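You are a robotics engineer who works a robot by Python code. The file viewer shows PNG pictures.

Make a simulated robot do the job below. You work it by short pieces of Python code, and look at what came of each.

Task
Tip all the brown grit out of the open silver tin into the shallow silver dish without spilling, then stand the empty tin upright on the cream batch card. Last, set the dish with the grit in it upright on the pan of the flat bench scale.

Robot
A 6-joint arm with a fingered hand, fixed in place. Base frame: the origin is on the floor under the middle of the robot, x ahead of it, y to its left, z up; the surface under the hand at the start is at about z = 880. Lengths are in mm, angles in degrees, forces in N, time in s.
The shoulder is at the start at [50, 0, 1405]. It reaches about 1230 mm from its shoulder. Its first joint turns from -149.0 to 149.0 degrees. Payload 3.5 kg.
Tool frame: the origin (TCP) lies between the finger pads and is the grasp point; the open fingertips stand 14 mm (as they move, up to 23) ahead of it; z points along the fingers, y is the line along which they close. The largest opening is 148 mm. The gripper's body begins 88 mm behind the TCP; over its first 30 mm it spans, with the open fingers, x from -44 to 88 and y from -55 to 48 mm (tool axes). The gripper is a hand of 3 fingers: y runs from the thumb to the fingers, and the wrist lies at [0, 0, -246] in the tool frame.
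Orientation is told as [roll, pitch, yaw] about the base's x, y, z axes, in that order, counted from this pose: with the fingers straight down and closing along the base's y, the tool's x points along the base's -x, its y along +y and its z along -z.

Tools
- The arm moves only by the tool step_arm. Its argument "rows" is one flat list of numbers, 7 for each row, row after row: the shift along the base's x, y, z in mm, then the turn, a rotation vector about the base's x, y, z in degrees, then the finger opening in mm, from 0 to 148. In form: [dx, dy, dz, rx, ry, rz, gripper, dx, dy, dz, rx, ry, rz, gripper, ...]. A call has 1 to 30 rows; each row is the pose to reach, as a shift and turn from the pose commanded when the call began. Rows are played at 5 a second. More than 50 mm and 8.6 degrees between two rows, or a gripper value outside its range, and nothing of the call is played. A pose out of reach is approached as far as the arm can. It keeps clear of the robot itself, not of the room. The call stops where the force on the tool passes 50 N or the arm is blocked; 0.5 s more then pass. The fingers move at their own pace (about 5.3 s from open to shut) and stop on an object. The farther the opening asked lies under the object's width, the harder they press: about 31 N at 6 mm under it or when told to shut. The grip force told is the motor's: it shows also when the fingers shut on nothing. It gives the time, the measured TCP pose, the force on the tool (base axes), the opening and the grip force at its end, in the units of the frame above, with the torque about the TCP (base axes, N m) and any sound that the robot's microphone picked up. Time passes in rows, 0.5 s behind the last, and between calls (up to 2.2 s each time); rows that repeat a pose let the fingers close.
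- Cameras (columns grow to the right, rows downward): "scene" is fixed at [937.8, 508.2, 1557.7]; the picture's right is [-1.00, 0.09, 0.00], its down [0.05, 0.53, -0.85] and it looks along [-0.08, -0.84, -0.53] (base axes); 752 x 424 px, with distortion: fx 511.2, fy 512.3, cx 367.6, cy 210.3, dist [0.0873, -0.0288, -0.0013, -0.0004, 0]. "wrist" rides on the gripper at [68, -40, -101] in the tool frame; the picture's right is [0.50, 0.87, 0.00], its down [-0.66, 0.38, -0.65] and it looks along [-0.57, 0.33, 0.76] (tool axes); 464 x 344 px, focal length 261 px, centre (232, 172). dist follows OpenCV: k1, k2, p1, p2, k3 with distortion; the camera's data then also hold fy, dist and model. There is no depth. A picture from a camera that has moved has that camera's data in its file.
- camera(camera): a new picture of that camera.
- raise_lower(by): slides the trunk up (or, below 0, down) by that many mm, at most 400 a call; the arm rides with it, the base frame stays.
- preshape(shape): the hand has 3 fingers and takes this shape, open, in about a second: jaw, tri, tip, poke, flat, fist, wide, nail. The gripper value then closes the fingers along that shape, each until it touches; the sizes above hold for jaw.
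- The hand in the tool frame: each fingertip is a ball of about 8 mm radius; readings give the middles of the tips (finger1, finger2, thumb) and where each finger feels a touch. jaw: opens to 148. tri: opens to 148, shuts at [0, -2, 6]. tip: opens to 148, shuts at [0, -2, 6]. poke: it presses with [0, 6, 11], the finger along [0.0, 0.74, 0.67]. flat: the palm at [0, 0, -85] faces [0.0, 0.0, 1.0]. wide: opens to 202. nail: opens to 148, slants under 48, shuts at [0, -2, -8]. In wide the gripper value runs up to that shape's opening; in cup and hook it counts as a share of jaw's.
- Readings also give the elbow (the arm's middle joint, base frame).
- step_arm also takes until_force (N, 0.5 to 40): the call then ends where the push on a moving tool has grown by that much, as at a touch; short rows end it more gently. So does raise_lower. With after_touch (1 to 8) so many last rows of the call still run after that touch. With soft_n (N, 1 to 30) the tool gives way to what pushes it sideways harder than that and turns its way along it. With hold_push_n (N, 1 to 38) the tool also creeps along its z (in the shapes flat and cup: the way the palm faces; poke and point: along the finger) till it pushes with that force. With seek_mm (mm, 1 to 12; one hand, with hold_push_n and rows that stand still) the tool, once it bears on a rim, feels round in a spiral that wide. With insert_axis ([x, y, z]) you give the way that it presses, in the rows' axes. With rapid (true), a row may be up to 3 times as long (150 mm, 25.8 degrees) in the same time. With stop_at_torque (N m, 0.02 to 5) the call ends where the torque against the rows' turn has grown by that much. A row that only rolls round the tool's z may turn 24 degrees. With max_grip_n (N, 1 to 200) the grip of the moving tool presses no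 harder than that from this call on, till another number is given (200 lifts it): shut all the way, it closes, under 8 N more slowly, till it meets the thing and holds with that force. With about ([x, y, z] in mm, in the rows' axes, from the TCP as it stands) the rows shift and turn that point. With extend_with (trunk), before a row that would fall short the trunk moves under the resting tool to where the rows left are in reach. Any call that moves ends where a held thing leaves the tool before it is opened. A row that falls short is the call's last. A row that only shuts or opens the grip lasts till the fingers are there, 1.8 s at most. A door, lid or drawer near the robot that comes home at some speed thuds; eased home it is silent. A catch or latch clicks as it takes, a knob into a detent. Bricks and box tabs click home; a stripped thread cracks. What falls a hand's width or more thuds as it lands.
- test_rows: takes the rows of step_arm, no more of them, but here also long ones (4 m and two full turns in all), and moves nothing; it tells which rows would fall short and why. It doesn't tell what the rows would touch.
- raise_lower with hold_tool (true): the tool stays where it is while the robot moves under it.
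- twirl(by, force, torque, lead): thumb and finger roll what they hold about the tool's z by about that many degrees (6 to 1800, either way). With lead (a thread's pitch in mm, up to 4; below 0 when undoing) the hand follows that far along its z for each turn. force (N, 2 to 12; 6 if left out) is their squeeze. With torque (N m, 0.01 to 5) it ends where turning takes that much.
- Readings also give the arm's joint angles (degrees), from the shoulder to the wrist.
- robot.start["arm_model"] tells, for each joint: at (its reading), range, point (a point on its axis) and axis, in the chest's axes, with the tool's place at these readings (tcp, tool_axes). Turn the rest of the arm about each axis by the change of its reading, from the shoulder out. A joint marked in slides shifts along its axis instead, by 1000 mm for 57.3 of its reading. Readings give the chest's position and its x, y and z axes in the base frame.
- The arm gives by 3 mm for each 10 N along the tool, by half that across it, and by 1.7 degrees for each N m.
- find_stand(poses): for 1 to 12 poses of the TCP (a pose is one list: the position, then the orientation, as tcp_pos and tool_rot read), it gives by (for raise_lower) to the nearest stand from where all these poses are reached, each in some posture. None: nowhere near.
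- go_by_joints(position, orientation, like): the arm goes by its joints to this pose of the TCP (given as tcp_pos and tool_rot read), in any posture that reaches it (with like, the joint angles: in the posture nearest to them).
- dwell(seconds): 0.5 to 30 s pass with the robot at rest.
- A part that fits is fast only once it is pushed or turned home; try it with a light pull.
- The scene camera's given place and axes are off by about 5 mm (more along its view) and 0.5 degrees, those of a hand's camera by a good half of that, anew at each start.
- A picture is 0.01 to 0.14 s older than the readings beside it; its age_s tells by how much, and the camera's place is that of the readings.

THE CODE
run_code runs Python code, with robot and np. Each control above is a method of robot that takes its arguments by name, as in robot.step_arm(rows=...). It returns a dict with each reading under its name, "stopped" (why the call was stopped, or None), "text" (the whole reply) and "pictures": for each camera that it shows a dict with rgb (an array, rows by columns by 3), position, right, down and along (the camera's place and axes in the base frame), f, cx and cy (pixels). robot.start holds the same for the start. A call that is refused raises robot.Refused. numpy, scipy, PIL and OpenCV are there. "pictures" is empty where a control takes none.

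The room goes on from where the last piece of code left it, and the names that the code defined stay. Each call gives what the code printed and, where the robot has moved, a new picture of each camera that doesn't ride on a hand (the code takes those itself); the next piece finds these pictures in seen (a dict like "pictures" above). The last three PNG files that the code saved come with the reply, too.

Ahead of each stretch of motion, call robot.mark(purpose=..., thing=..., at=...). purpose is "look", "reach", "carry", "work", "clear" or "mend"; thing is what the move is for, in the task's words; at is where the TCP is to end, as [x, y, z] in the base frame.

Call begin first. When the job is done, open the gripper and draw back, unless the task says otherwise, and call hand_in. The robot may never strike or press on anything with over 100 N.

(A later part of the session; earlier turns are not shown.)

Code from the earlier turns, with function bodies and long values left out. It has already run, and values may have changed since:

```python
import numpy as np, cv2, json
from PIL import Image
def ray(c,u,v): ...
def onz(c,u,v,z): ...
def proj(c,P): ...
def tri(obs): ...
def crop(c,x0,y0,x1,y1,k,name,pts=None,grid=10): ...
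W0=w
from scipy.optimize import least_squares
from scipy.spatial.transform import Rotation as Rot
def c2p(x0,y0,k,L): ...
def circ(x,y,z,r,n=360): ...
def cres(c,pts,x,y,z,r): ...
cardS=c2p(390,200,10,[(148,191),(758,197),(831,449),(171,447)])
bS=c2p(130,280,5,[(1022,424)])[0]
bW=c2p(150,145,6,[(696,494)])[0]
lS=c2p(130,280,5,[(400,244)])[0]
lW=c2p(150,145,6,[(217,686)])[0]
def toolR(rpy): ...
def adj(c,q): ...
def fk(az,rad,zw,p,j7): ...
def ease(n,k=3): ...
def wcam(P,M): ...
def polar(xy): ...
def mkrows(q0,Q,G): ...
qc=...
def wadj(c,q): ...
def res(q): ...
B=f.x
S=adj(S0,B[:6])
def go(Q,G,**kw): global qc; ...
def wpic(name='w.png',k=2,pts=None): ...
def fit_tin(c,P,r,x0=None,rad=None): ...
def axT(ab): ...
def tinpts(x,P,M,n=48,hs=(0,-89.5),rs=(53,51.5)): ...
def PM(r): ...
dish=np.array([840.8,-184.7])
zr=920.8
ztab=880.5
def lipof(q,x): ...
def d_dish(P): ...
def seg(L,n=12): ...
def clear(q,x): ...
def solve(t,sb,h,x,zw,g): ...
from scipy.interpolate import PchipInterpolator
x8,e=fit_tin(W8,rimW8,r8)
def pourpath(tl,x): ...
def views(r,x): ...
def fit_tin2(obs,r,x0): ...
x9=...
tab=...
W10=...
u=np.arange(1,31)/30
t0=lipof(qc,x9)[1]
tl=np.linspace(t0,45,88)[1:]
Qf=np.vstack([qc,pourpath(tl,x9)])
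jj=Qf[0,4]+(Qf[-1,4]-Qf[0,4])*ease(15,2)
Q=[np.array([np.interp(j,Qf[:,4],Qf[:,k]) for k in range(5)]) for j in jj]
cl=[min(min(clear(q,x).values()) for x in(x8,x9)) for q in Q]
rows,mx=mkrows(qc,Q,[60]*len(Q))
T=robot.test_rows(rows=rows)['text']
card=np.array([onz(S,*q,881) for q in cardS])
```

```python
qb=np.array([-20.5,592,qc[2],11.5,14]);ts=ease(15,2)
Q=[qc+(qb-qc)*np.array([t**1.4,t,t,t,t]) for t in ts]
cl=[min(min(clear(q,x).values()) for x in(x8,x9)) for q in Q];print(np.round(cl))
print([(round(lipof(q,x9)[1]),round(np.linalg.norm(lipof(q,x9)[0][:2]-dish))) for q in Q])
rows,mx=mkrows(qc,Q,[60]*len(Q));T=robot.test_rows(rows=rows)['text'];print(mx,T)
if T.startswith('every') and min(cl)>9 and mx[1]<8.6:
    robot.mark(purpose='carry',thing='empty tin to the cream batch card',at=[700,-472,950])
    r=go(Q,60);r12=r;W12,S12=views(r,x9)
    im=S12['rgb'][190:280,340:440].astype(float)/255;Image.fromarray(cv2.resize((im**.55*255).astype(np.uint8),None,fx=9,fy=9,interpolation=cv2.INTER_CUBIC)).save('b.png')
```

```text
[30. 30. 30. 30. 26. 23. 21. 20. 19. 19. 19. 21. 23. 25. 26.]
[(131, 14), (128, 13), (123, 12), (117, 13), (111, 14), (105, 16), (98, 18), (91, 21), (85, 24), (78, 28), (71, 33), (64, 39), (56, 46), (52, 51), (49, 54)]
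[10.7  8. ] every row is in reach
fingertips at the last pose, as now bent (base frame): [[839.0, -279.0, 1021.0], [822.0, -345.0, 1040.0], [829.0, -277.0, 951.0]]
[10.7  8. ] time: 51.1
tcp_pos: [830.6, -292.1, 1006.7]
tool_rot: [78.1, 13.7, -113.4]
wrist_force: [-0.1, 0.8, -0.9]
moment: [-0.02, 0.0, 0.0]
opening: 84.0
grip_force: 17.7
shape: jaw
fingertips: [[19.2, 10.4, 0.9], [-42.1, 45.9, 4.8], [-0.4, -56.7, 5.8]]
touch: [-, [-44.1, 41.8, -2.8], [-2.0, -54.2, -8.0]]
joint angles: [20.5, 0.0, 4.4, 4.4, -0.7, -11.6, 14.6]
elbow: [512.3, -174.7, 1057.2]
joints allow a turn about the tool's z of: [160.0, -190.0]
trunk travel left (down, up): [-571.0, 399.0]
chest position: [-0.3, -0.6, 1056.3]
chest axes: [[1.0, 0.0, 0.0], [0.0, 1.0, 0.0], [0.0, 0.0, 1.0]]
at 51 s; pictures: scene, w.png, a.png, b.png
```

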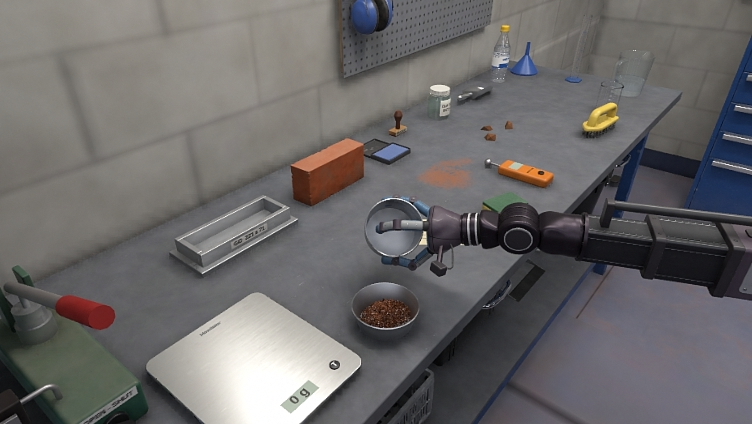

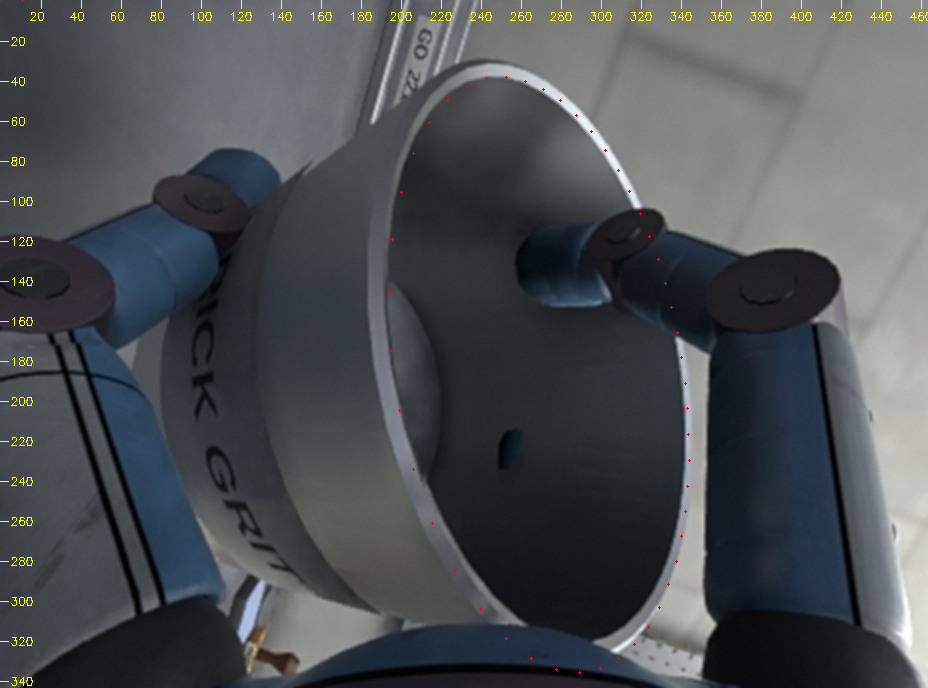

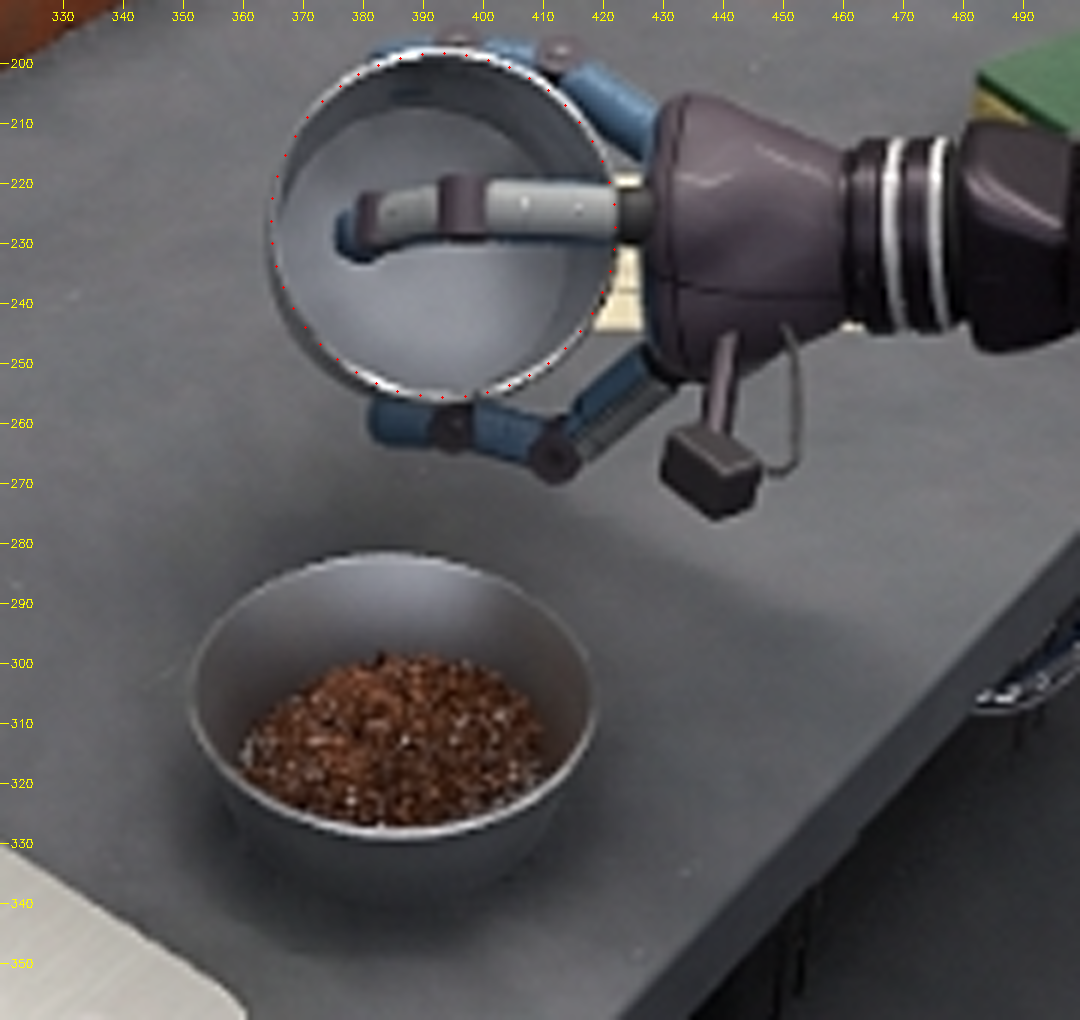

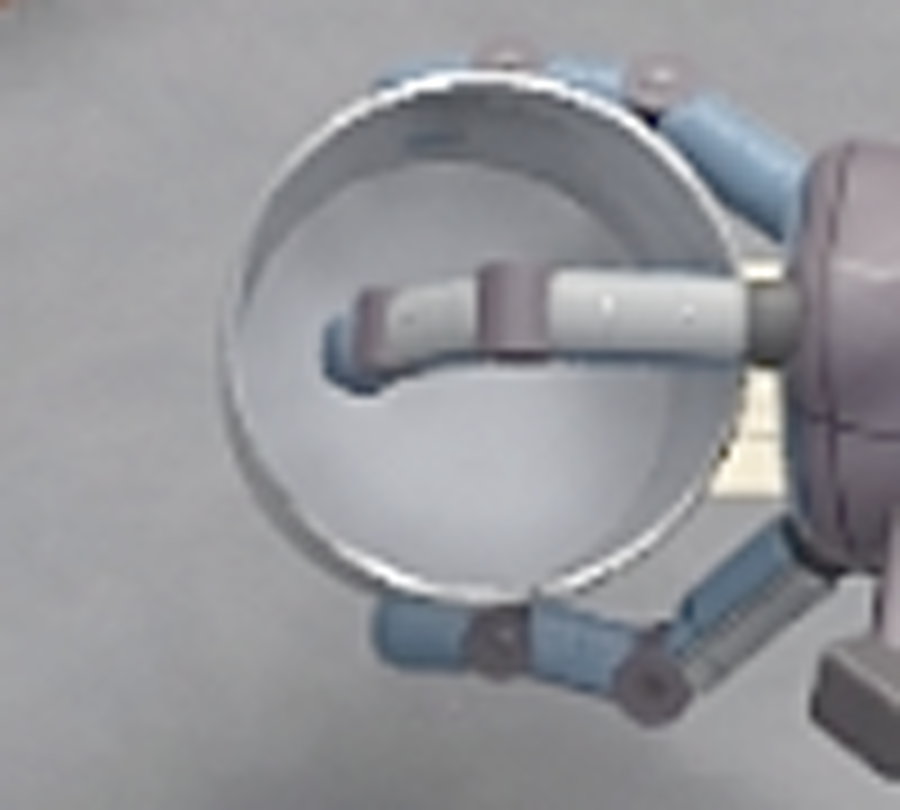

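```python
cc=card.mean(0)[:2]
def base_of(P,M,x): a=M@axT(x[3:]);return P+M@x[:3]-89.5*a,a
def placeq(x):
    def rs(u):
        b,a=base_of(*fk(u[0],u[1],qc[2],u[2],u[3]),x);return np.r_[b[:2]-cc,a[:2]*60]
    u=least_squares(rs,[-36,570,21,65]).x;return np.array([u[0],u[1],qc[2],u[2],u[3]])
qd=placeq(x9);print(qd,base_of(*fk(*qd),x9))
Q=[qc+(qd-qc)*np.array([t,t,t,t**1.6,1-(1-t)**1.2]) for t in ease(12,3)]
cl=[min(min(clear(q,x).values()) for x in(x8,x9)) for q in Q];print(np.round(cl))
rows,mx=mkrows(qc,Q,[60]*len(Q));T=robot.test_rows(rows=rows)['text'];print(mx,T)
if T.startswith('every') and min(cl)>9 and mx[1]<8.6:
    robot.mark(purpose='carry',thing='empty tin to the cream batch card',at=[float(v) for v in (fk(*qd)[0]-[0,0,30]).round()])
    r=go(Q,60);r13=r
    W13=wpic(pts=np.vstack([tinpts(x9,*PM(r)),seg(list(card)+[card[0]],20)]))
    S13=robot.camera(camera='scene')['pictures']['scene'];crop(S13,390,150,510,260,9,'a.png',proj(S,tinpts(x9,*PM(r))))
```

```text
[ -35.8386524   571.59139733 1055.9          21.45508138   64.66020849] (array([ 683.88461805, -463.17863745,  911.22044268]), array([0.        , 0.        , 0.99998094]))
[30. 37. 45. 43. 41. 39. 37. 35. 31. 25. 20. 18.]
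[25.2  7. ] every row is in reach
fingertips at the last pose, as now bent (base frame): [[705.0, -476.0, 986.0], [661.0, -516.0, 947.0], [725.0, -425.0, 941.0]]
[25.2  7. ] time: 53.9
tcp_pos: [699.2, -470.0, 965.1]
tool_rot: [47.1, 57.3, -164.0]
wrist_force: [0.0, 0.7, -1.1]
moment: [0.01, -0.02, 0.03]
opening: 84.0
grip_force: 17.8
shape: jaw
fingertips: [[19.2, 10.4, 0.9], [-42.1, 45.9, 4.8], [-0.4, -56.7, 5.8]]
touch: [-, [-44.0, 41.5, -3.2], [-2.1, -54.5, -8.0]]
joint angles: [35.9, 0.0, 3.8, 3.8, -0.4, -21.6, 65.2]
elbow: [431.0, -276.3, 1056.2]
joints allow a turn about the tool's z of: [110.0, -230.0]
trunk travel left (down, up): [-571.0, 399.0]
chest position: [-0.3, -0.7, 1056.3]
chest axes: [[1.0, 0.0, 0.0], [0.0, 1.0, 0.0001], [0.0, -0.0001, 1.0]]
at 54 s; pictures: scene, w.png, a.png
```

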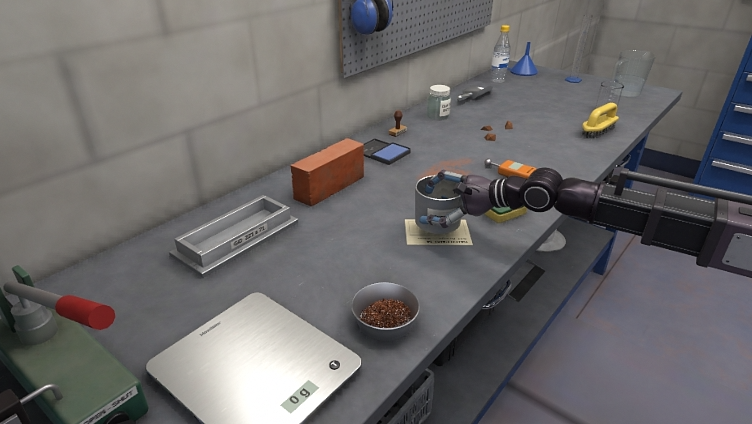

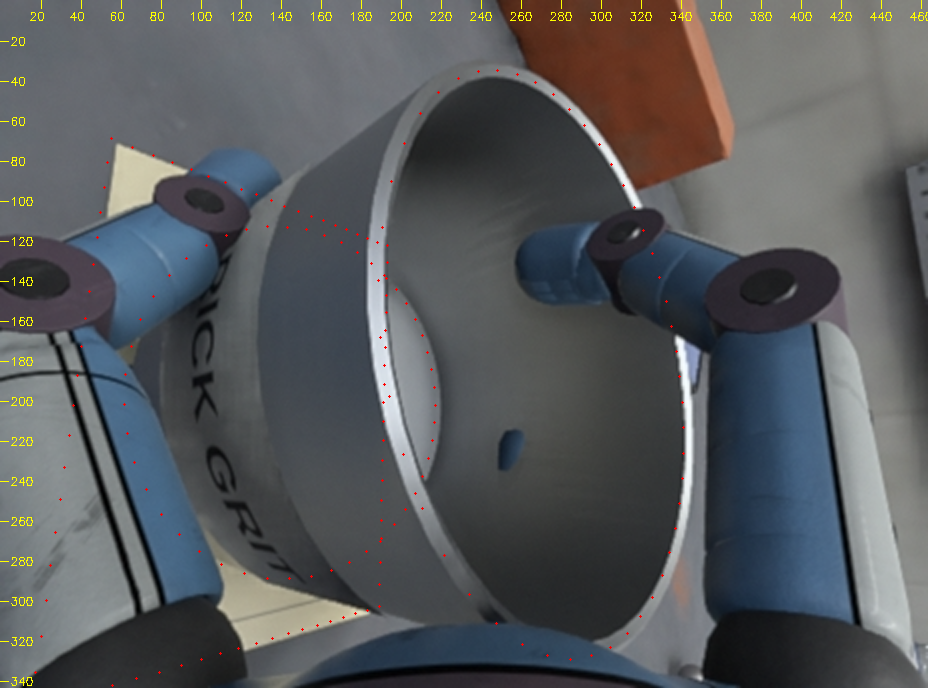

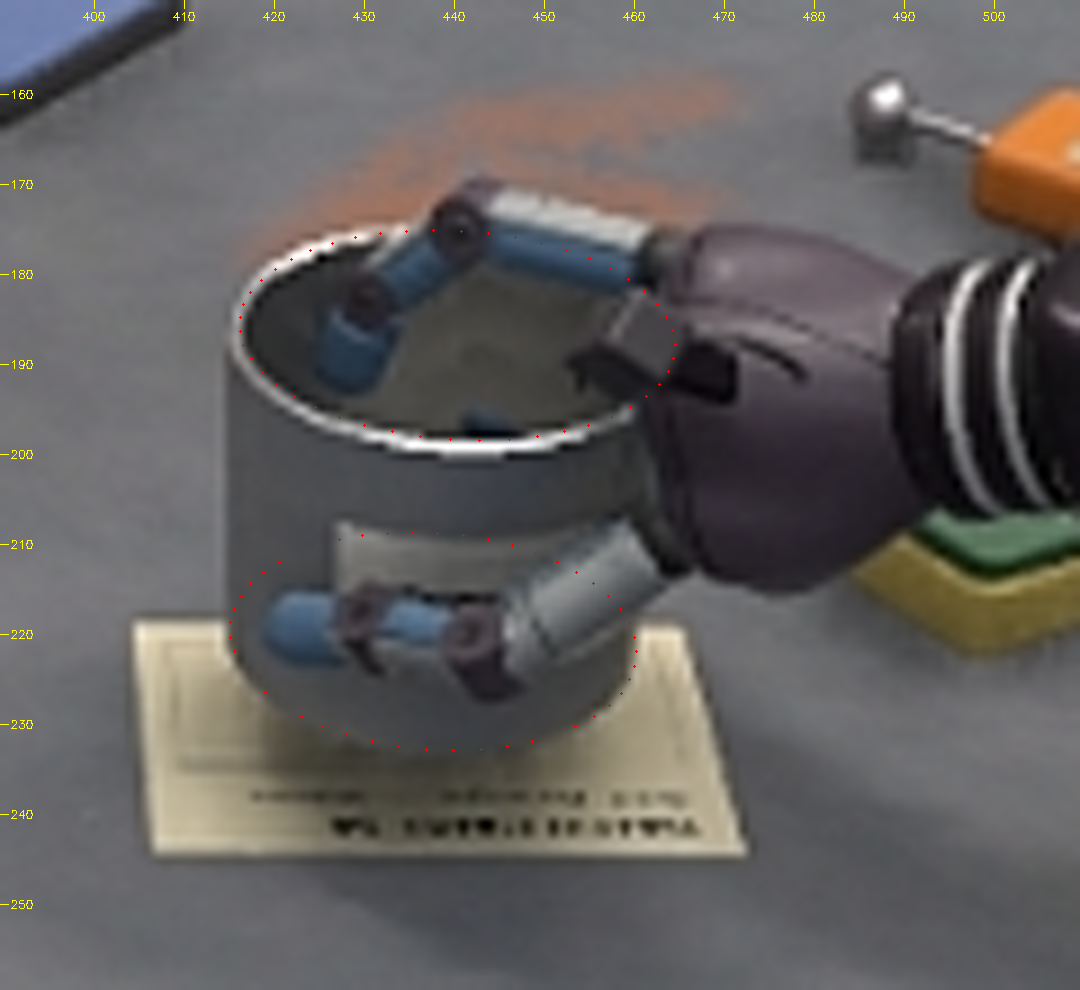

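```python
z0=r13['chest position'][2]
r=robot.raise_lower(by=-29.5,until_force=2.5);print(r['stopped'],r['text']);r14=r
W14=wpic(pts=np.vstack([tinpts(x9,*PM(r)),seg(list(card)+[card[0]],20)]))
S14=robot.camera(camera='scene')['pictures']['scene'];crop(S14,390,150,510,260,9,'a.png',proj(S,circ(*cc,881,52,60)))
```

```text
None time: 56.2
tcp_pos: [699.2, -470.5, 937.7]
tool_rot: [47.0, 57.2, -164.1]
wrist_force: [0.3, -0.1, -1.0]
moment: [-0.05, -0.01, -0.02]
opening: 84.0
grip_force: 18.5
shape: jaw
fingertips: [[19.2, 10.4, 0.9], [-42.1, 45.9, 4.8], [-0.4, -56.7, 5.8]]
touch: [-, [-43.6, 41.9, -1.9], [-2.0, -54.2, -8.1]]
joint angles: [35.8, 0.0, 3.8, 3.8, -0.5, -21.7, 65.3]
elbow: [436.5, -275.7, 1029.0]
trunk travel left (down, up): [-541.0, 429.0]
chest position: [0.1, 1.4, 1027.3]
chest axes: [[1.0, 0.0, 0.0], [0.0, 1.0, 0.0001], [0.0, -0.0001, 1.0]]
at 56 s; pictures: scene, w.png, a.png
```

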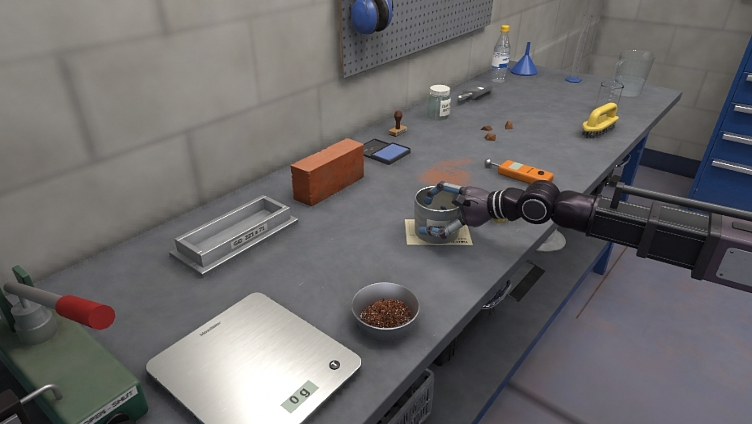

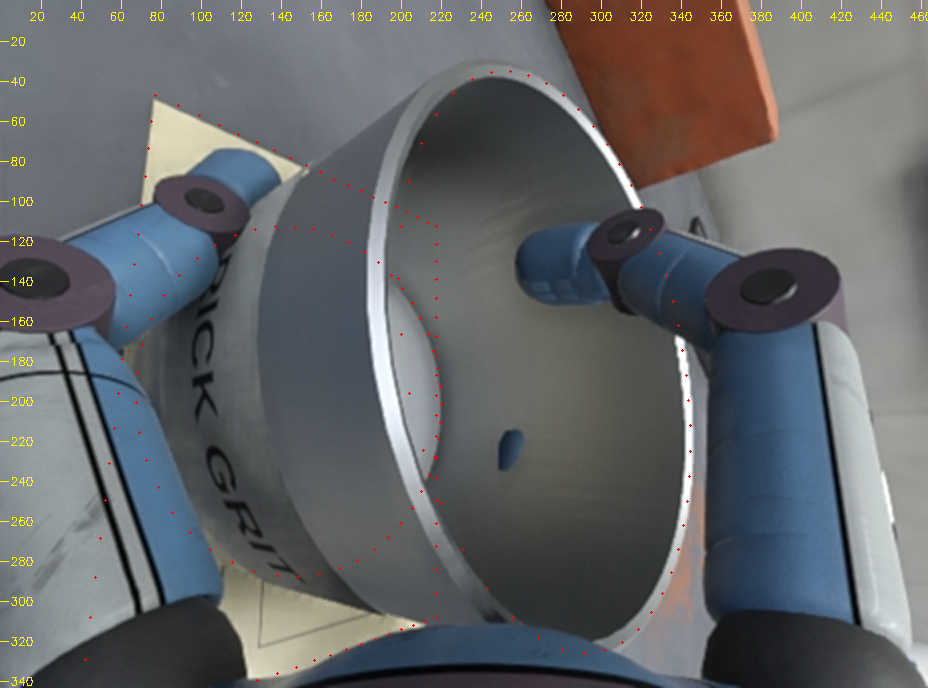

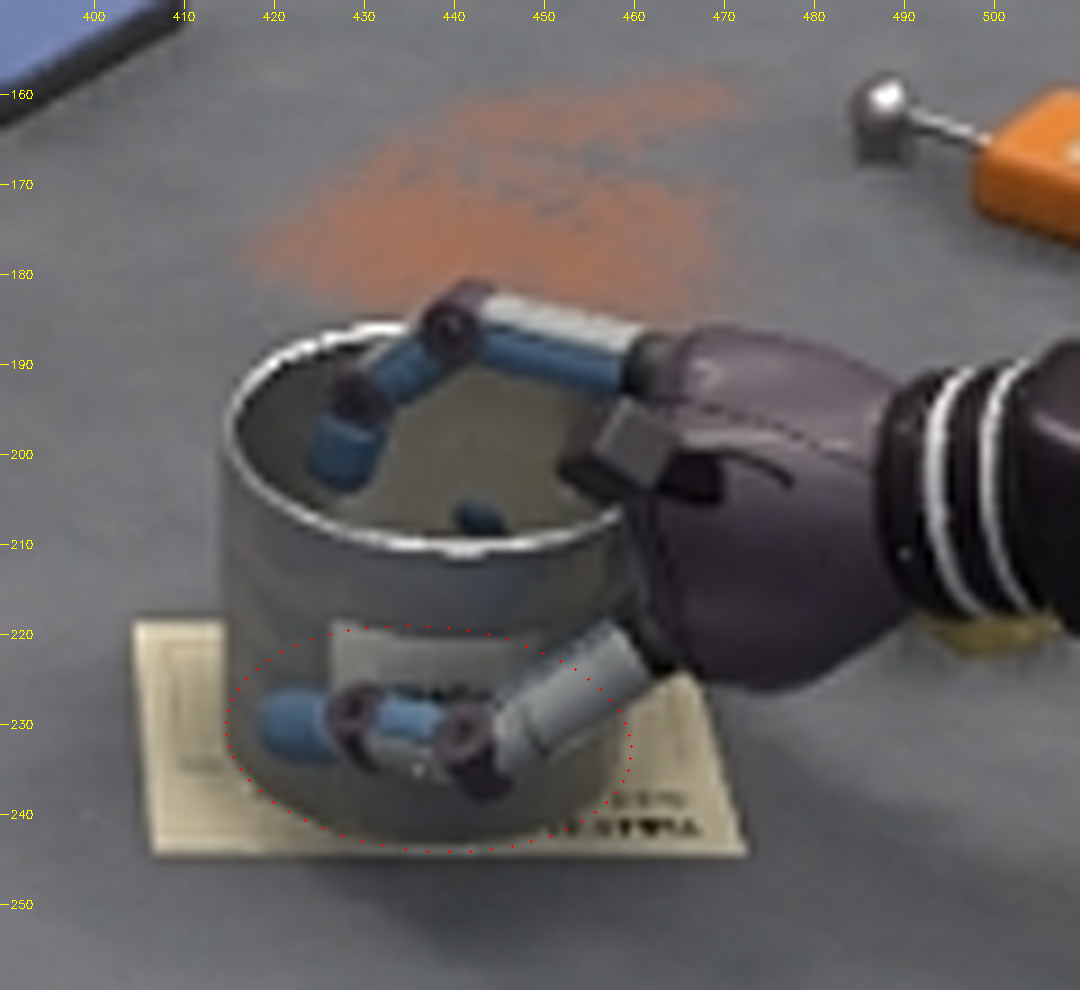

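```python
qc[2]=1027.0
fing=np.vstack([seg([np.r_[rr*np.cos(np.radians(a)),rr*np.sin(np.radians(a)),z] for rr,z in[(38,-88),(67.3,-45.8),(78,-12.9),(82,6)]]) for a in(150,-90)])
def fclear(q):
    P,M=fk(*q);F=P+fing@M.T;d=np.hypot(*(F[:,:2]-cc).T)-53.5-9.5;return d[:36].min().round(1),d[36:].min().round(1),(F[:,2].min()-9-ztab).round(1)
q_a=qc+[0,.45,0,.3,0];q_b=qc+[0,.9,0,.6,0]
print(fclear(q_b));
best=max([(min(fclear(q_b+[da,dr,0,0,0])[:2]),da,dr) for da in np.arange(-.5,.51,.05) for dr in(-15,)]);print(best)
robot.mark(purpose='clear',thing='empty tin on the cream batch card',at=[float(v) for v in fk(*q_b)[0].round()])
r=go([q_a,q_b,q_b,q_b,q_b],[60,60,100,120,148]);r15=r
W15=wpic(pts=np.vstack([circ(*cc,970.5,53,60),seg(list(card)+[card[0]],20)]))
S15=robot.camera(camera='scene')['pictures']['scene'];crop(S15,390,150,510,260,9,'a.png',proj(S,circ(*cc,881,52,60)))
```

```text
(np.float64(-1.9), np.float64(10.9), np.float64(-0.2))
(np.float64(7.9), np.float64(-0.5), -15)
[1.2 0.3] time: 59.2
tcp_pos: [699.2, -470.0, 933.6]
tool_rot: [47.0, 56.6, -164.2]
wrist_force: [0.9, 0.0, 2.3]
mean force: [0.3, 0.44, 1.29]
moment: [-0.06, 0.07, 0.0]
opening: 147.5
grip_force: 0.0
shape: jaw
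fingertips: [[70.6, 41.5, 5.2], [-69.5, 41.5, 6.3], [0.2, -81.5, 6.2]]
touch: [-, [-77.9, 40.5, 11.1], -]
joint angles: [35.8, 0.0, 3.8, 3.8, -1.0, -22.0, 65.4]
elbow: [430.9, -277.3, 1026.5]
joints allow a turn about the tool's z of: [110.0, -230.0]
trunk travel left (down, up): [-541.0, 429.0]
chest position: [0.3, 0.0, 1024.9]
chest axes: [[1.0, 0.0001, 0.0001], [-0.0001, 1.0, -0.0001], [-0.0001, 0.0001, 1.0]]
at 59 s; pictures: scene, w.png, a.png
```

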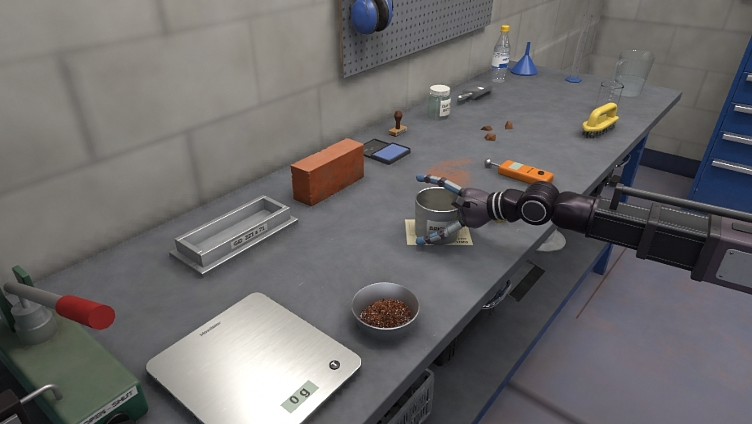

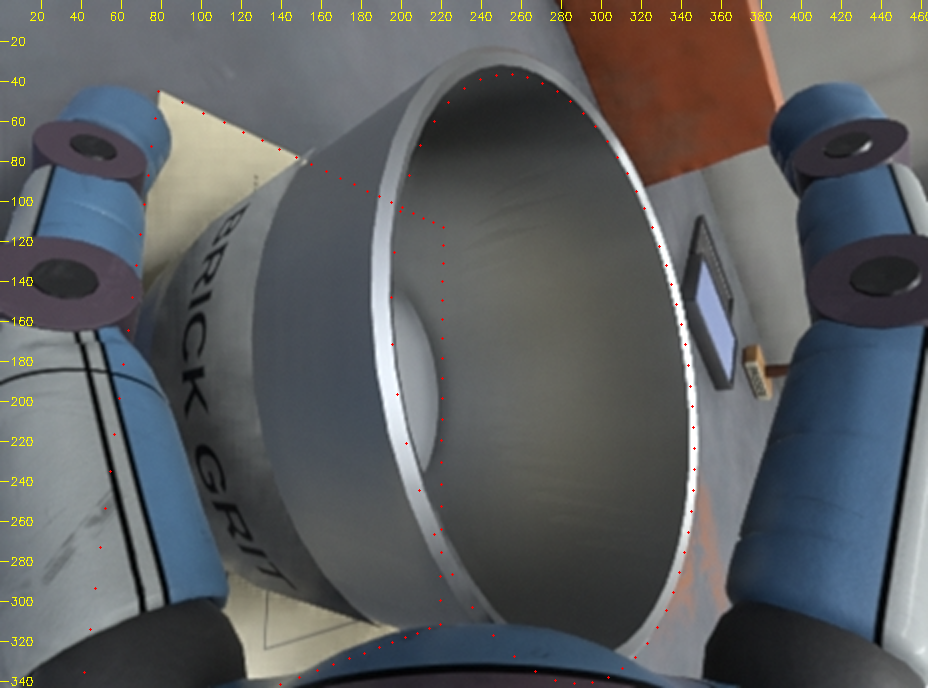

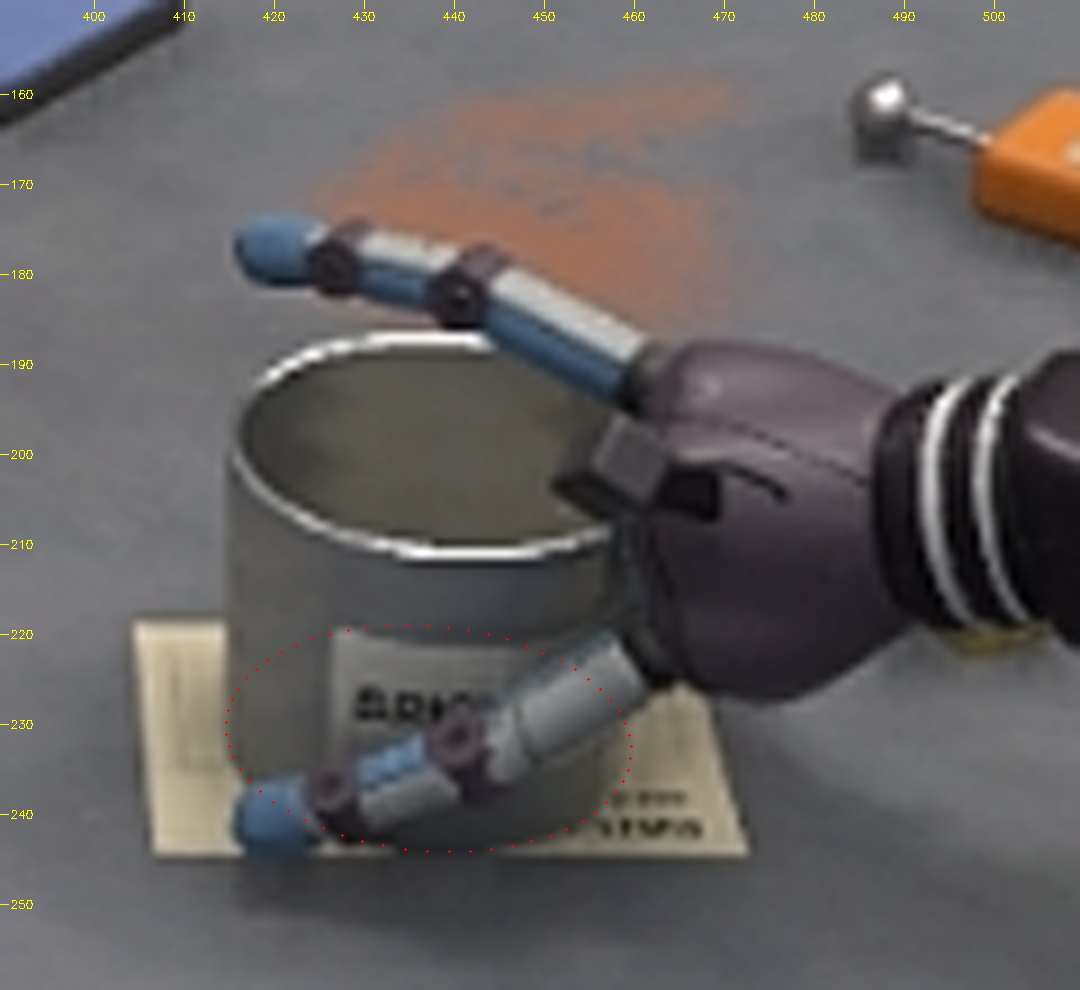

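```python
rimW15=c2p(0,0,2,[(500,56),(455,72),(415,120),(390,200),(380,290),(388,390),(412,480),(445,560),(485,615),(640,630),(672,570),(692,480),(690,380),(668,270),(635,180),(595,110),(550,70)])
f=least_squares(lambda q:cres(W15,rimW15,*q,53.06),[*cc,970]);print(f.x,np.std(f.fun));tc=f.x[:2]
def fclear(q):
    P,M=fk(*q);F=P+fing@M.T;d=np.hypot(*(F[:,:2]-tc).T)-52.5-9;return d[:36].min().round(1),d[36:].min().round(1),(F[:,2].min()-9-ztab).round(1)
azc,_=polar(tc);print(azc,qc,fclear(qc))
qw=np.array([azc,qc[1]-55,qc[2],16,60]);ts=ease(6,2)
Q=[qc+(qw-qc)*np.array([min(1,1.8*t),t,t,t,min(1,1.8*t)]) for t in ts]
cl=np.array([fclear(q) for q in Q]);print(cl)
sc=np.array([onz(S,*q,899) for q in c2p(130,280,5,[(637,45),(1180,398),(57,435)])]);print(sc.round(),(sc[1]+sc[2])/2)
Wa=wadj(W0,B[6:12]);print(tri([(S,*bS),(Wa,*bW)]),tri([(S,*lS),(Wa,*lW)]))
print('handle',tri([(S,62,306),(W10,432,163)]))
if cl.min()>0:
    robot.mark(purpose='clear',thing='empty tin on the cream batch card',at=[float(v) for v in (fk(*qw)[0]+[0,0,185]).round()])
    r=go(Q,148)
    r=robot.raise_lower(by=185);print(r['text']);qc[2]+=184;r16=r
    S16=robot.camera(camera='scene')['pictures']['scene'];crop(S16,390,150,510,260,9,'a.png',proj(S,circ(*cc,881,52,60)))
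    W16=wpic(pts=seg(list(card)+[card[0]],20))
```

```text
[ 686.85957204 -461.76690416  970.79359814] 0.551069558108225
-35.94468962766787 [ -35.8386524   572.49139733 1027.           22.05508138   64.66020849] (np.float64(2.8), np.float64(10.2), np.float64(-0.2))
[[ 4.3 10.8  2.4]
 [ 7.  11.6  7.9]
 [11.1 12.  16.1]
 [14.7 14.7 22.7]
 [17.6 17.6 26.7]
 [19.3 19.3 28.7]]
[[1080. -278.  899.]
 [ 885.  -81.  899.]
 [1247. -106.  899.]] [1066.18521647  -93.31107501  899.        ]
(array([937.71901788, -74.73516758, 899.86708918]), [array([-0., -0.]), array([ 0., -0.])]) (array([1152.14358474, -177.55644145,  900.61135958]), [array([0.1, 0.1]), array([-0.,  0.])])
handle (array([1252.95619488,    6.52723278, 1131.65977902]), [array([ 0.1, -0.1]), array([ 0.1, -0.1])])
[13.2  2.6] time: 61.1
tcp_pos: [661.2, -444.9, 958.1]
tool_rot: [60.5, 56.4, -151.3]
wrist_force: [0.3, 0.4, 0.6]
moment: [0.0, -0.02, 0.01]
opening: 147.6
grip_force: 0.0
shape: jaw
fingertips: [[70.6, 41.5, 5.2], [-70.5, 41.6, 5.8], [0.2, -81.5, 6.2]]
joint angles: [36.1, 0.0, 2.3, 2.3, 0.2, -15.9, 59.7]
elbow: [390.1, -243.9, 1025.8]
joints allow a turn about the tool's z of: [110.0, -230.0]
trunk travel left (down, up): [-541.0, 429.0]
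chest position: [0.4, -0.1, 1024.8]
chest axes: [[1.0, 0.0, 0.0], [0.0, 1.0, 0.0], [0.0, 0.0, 1.0]]
time: 63.6
tcp_pos: [660.4, -444.5, 1141.0]
tool_rot: [60.0, 56.2, -151.7]
wrist_force: [-0.5, -0.1, 0.7]
moment: [0.01, 0.0, 0.03]
opening: 147.6
grip_force: 0.1
shape: jaw
fingertips: [[70.6, 41.5, 5.2], [-70.5, 41.6, 5.8], [0.2, -81.5, 6.2]]
joint angles: [36.1, 0.0, 2.3, 2.3, 0.2, -16.2, 59.7]
elbow: [389.1, -244.0, 1207.8]
trunk travel left (down, up): [-726.0, 244.0]
chest position: [-0.2, 0.5, 1211.1]
chest axes: [[1.0, 0.0, 0.0], [0.0, 1.0, 0.0], [0.0, 0.0, 1.0]]
at 64 s; pictures: scene, a.png, w.png
```

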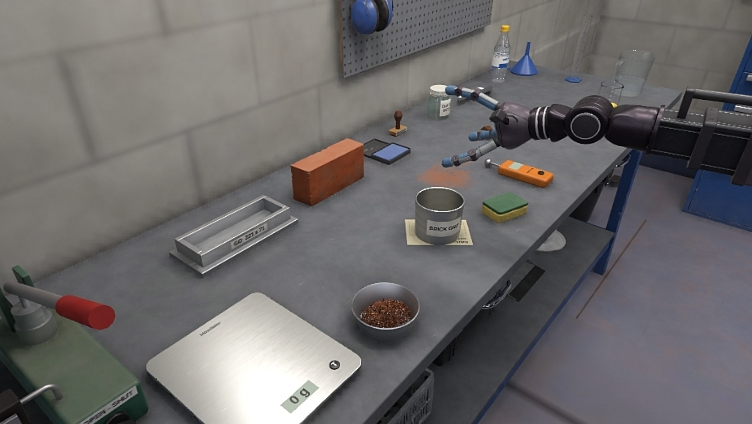

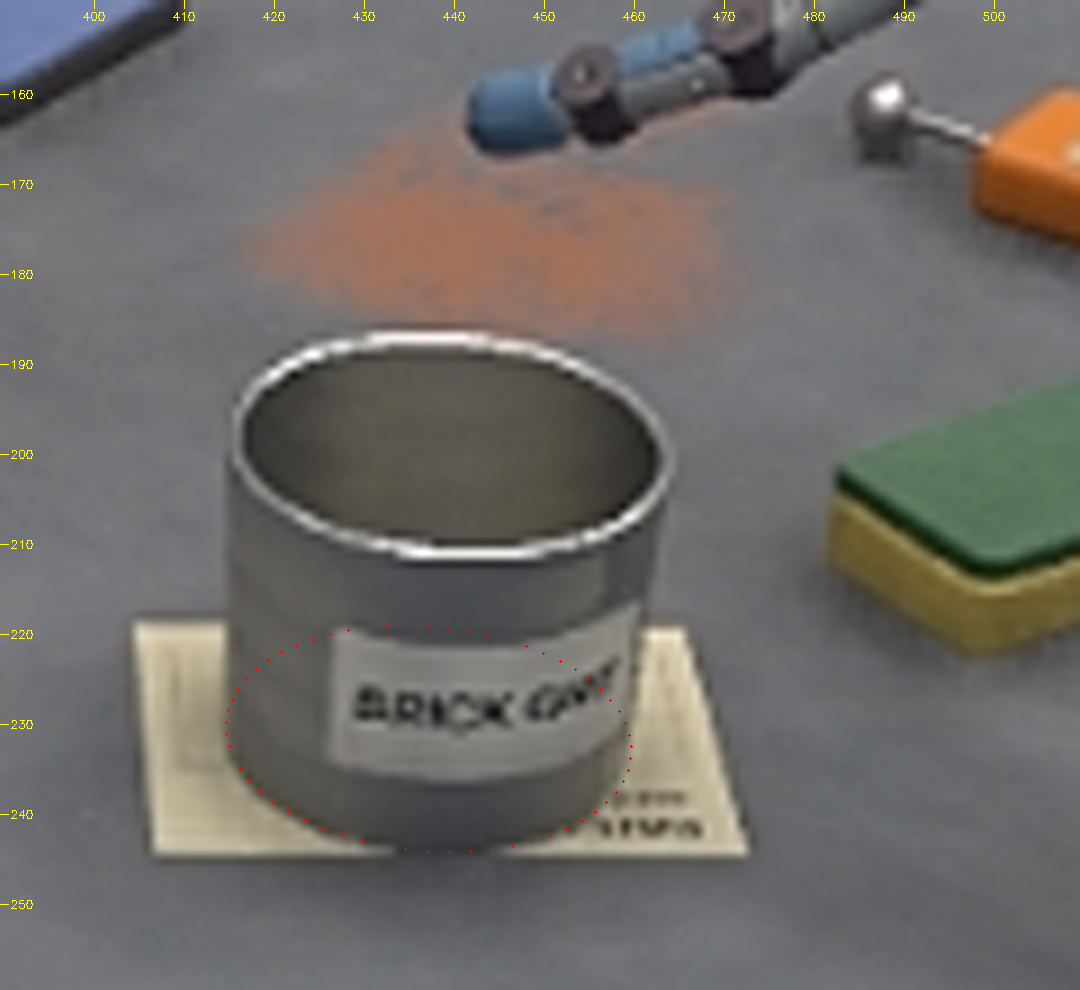

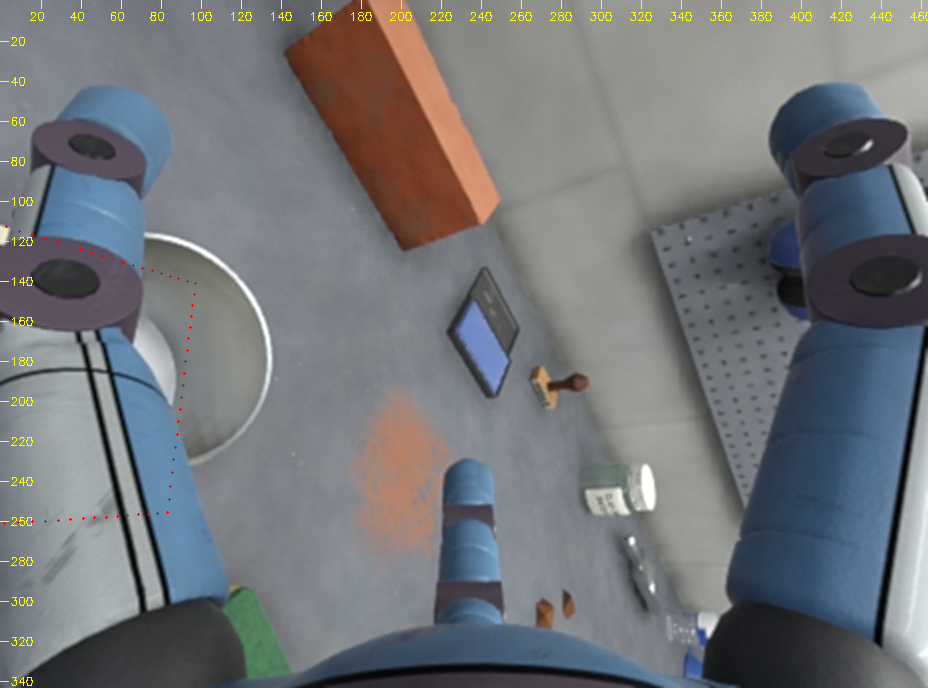

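```python
qc[2]=1209.8
azD,radD=polar(dish);pD=86
qh=np.array([azD,radD-245.7*np.cos(np.radians(pD)),qc[2],pD,60])
Q=[qc+(qh-qc)*t for t in ease(15,3)]
def tinclear(q):
    P,M=fk(*q);F=P+fing@M.T;return int((np.hypot(np.maximum(np.hypot(*(F[:,:2]-tc).T)-54,0),np.maximum(F[:,2]-972,0))-10).min()),int(d_dish(F).min()-10)
cl=np.array([tinclear(q) for q in Q]);print(cl.T)
rows,mx=mkrows(qc,Q,[148]*len(Q));T=robot.test_rows(rows=rows)['text'];print(mx,T)
azS,radS=polar([1066,-93.5]);qs=np.array([azS,995,qc[2],pD,60]);print(fk(*qs)[0],robot.test_rows(rows=mkrows(qc,Q+[qs],[148]*16)[0])['text'])
if T.startswith('every') and cl.min()>12 and mx[1]<8.6:
    robot.mark(purpose='reach',thing='shallow silver dish with the grit',at=[841,-185,907])
    r=go(Q,148);r17=r
    W17=wpic(pts=circ(*dish,zr,61,60))
    S17=robot.camera(camera='scene')['pictures']['scene'];crop(S17,300,190,480,360,6,'a.png',proj(S,circ(*dish,zr,61,60)))
```

```text
[[114 101  85  64  45  28  19  35  60  85 111 136 155 168 174]
 [237 220 195 162 131 101  74  52  40  39  36  26  23  26  29]]
[36.   6.1] every row is in reach
fingertips at the last pose, as now bent (base frame): [[922.0, -205.0, 966.0], [786.0, -246.0, 957.0], [818.0, -108.0, 957.0]]
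[1057.88025878  -92.75276004  964.69851285] every row is in reach
fingertips at the last pose, as now bent (base frame): [[1141.0, -102.0, 966.0], [1012.0, -161.0, 957.0], [1025.0, -20.0, 957.0]]
[36.   6.1] time: 66.5
tcp_pos: [822.4, -261.9, 979.5]
tool_rot: [10.6, 17.5, -166.7]
wrist_force: [0.7, -1.2, 0.0]
moment: [-0.01, -0.01, 0.02]
opening: 147.6
grip_force: 0.1
shape: jaw
fingertips: [[70.6, 41.5, 5.2], [-70.5, 41.6, 5.8], [0.2, -81.5, 6.2]]
joint angles: [18.8, 0.0, 8.3, 8.3, 0.2, -69.6, 59.5]
elbow: [647.5, -201.1, 1211.7]
out of reach, approached as far as the arm can: row 11 (row 11: the arm can't take that pose from this posture; short by 10.0 mm and 2.0 degrees)
joints allow a turn about the tool's z of: [110.0, -230.0]
trunk travel left (down, up): [-726.0, 244.0]
chest position: [-0.2, 0.5, 1211.2]
chest axes: [[1.0, 0.0, 0.0], [0.0, 1.0, 0.0], [0.0, 0.0, 1.0]]
at 66 s; pictures: scene, w.png, a.png
```

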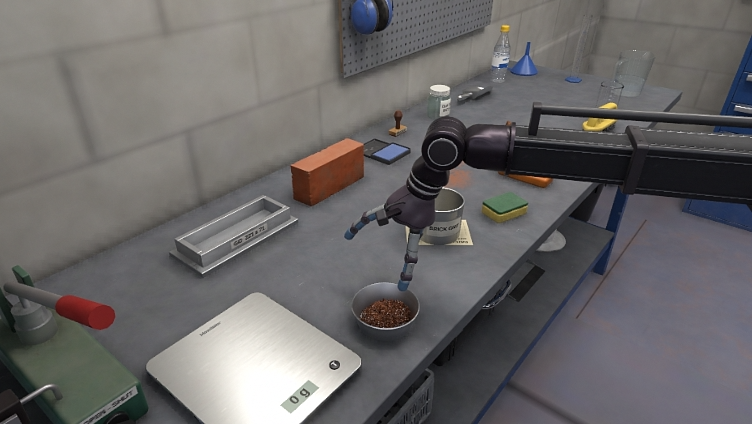

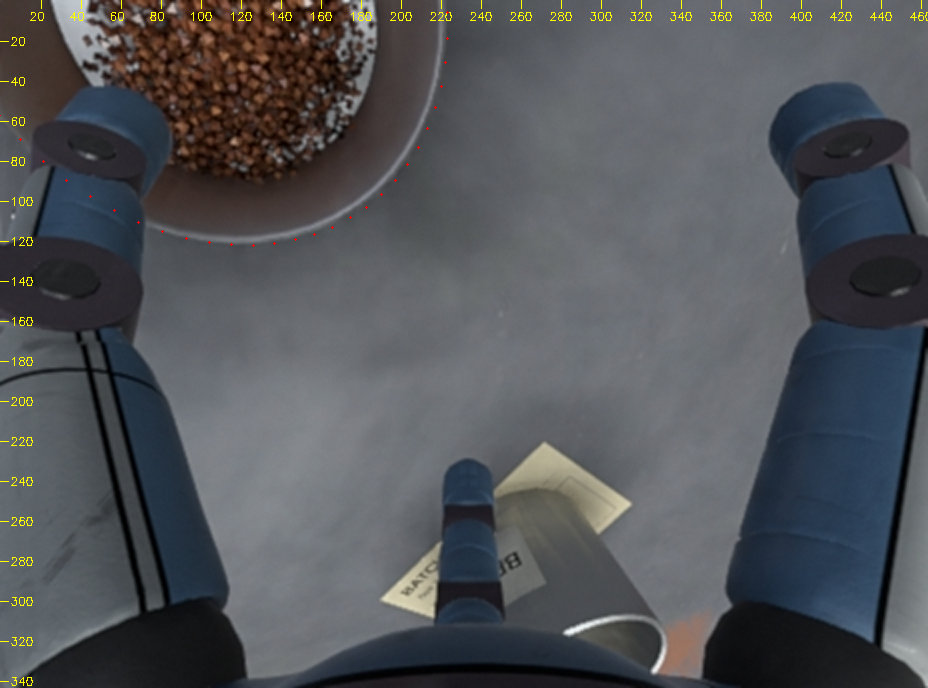

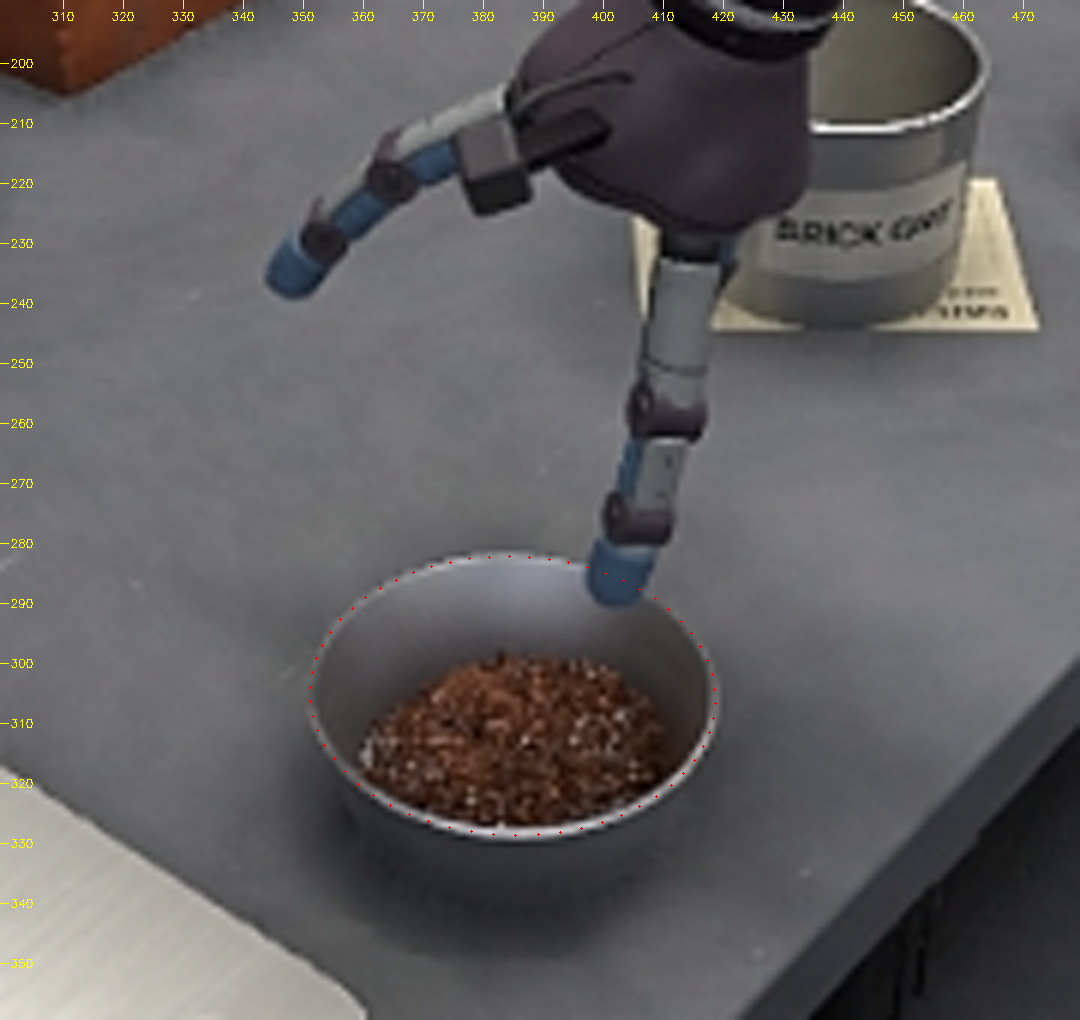

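```python
def sync(r):
    P,M=PM(r)
    def rs(q):
        P2,M2=fk(*q);return np.r_[P2-P,3*Rot.from_matrix(M2@M.T).as_rotvec(degrees=True)]
    f=least_squares(rs,qc);return f.x,f.fun.round(2)
qn,e=sync(r17);print(qn,e)
print(robot.test_rows(rows=[0,0,0,0,0,0,148])['text']);P,M=fk(*qn);print((P+np.array(r17['fingertips'])@M.T).round(1))
qc=qn;qh[2]=qc[2]
Q=[qc+(qh-qc)*t for t in ease(7,2)]
cl=np.array([tinclear(q) for q in Q]);print(cl.T)
rows,mx=mkrows(qc,Q,[148]*len(Q));o=robot.test_rows(rows=rows);T=o['text'];print(mx,T)
ft=np.array(json.loads(T.split('frame): ')[1]));print(ft.mean(0))
if T.startswith('every') and cl.min()>12 and np.linalg.norm(ft.mean(0)[:2]-dish)<3:
    r=go(Q,148);r18=r
    W18=wpic(pts=circ(*dish,zr,61,60))
```

```text
[ -18.72969239  730.05578458 1209.82960076   69.62638553   59.61471536] [ 0.    0.01 -0.   -0.12  0.04 -0.05]
every row is in reach
fingertips at the last pose, as now bent (base frame): [[899.0, -285.0, 1007.0], [767.0, -316.0, 964.0], [812.0, -181.0, 964.0]]
[[ 896.8 -287.2 1003.1]
 [ 766.  -318.3  960.2]
 [ 810.6 -183.5  959.4]]
[[104 114 129 144 159 169 174]
 [ 37  34  28  23  23  27  29]]
[16.3  3.4] every row is in reach
fingertips at the last pose, as now bent (base frame): [[922.0, -202.0, 969.0], [787.0, -243.0, 960.0], [819.0, -105.0, 960.0]]
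[ 842.66666667 -183.33333333  963.        ]
[16.3  3.4] time: 68.5
tcp_pos: [842.7, -183.1, 965.9]
tool_rot: [2.2, 3.8, -163.1]
wrist_force: [0.1, -0.2, 0.2]
moment: [-0.05, 0.01, -0.02]
opening: 147.6
grip_force: 0.1
shape: jaw
fingertips: [[70.6, 41.5, 5.2], [-70.5, 41.6, 5.8], [0.2, -81.5, 6.2]]
joint angles: [13.1, 0.0, 10.2, 10.2, -0.1, -85.7, 60.2]
elbow: [723.8, -155.9, 1209.4]
joints allow a turn about the tool's z of: [0.0, 0.0]
trunk travel left (down, up): [-726.0, 244.0]
chest position: [-0.2, 0.5, 1210.9]
chest axes: [[1.0, 0.0, 0.0], [0.0, 1.0, 0.0], [0.0, 0.0, 1.0]]
at 68 s; pictures: scene, w.png
```

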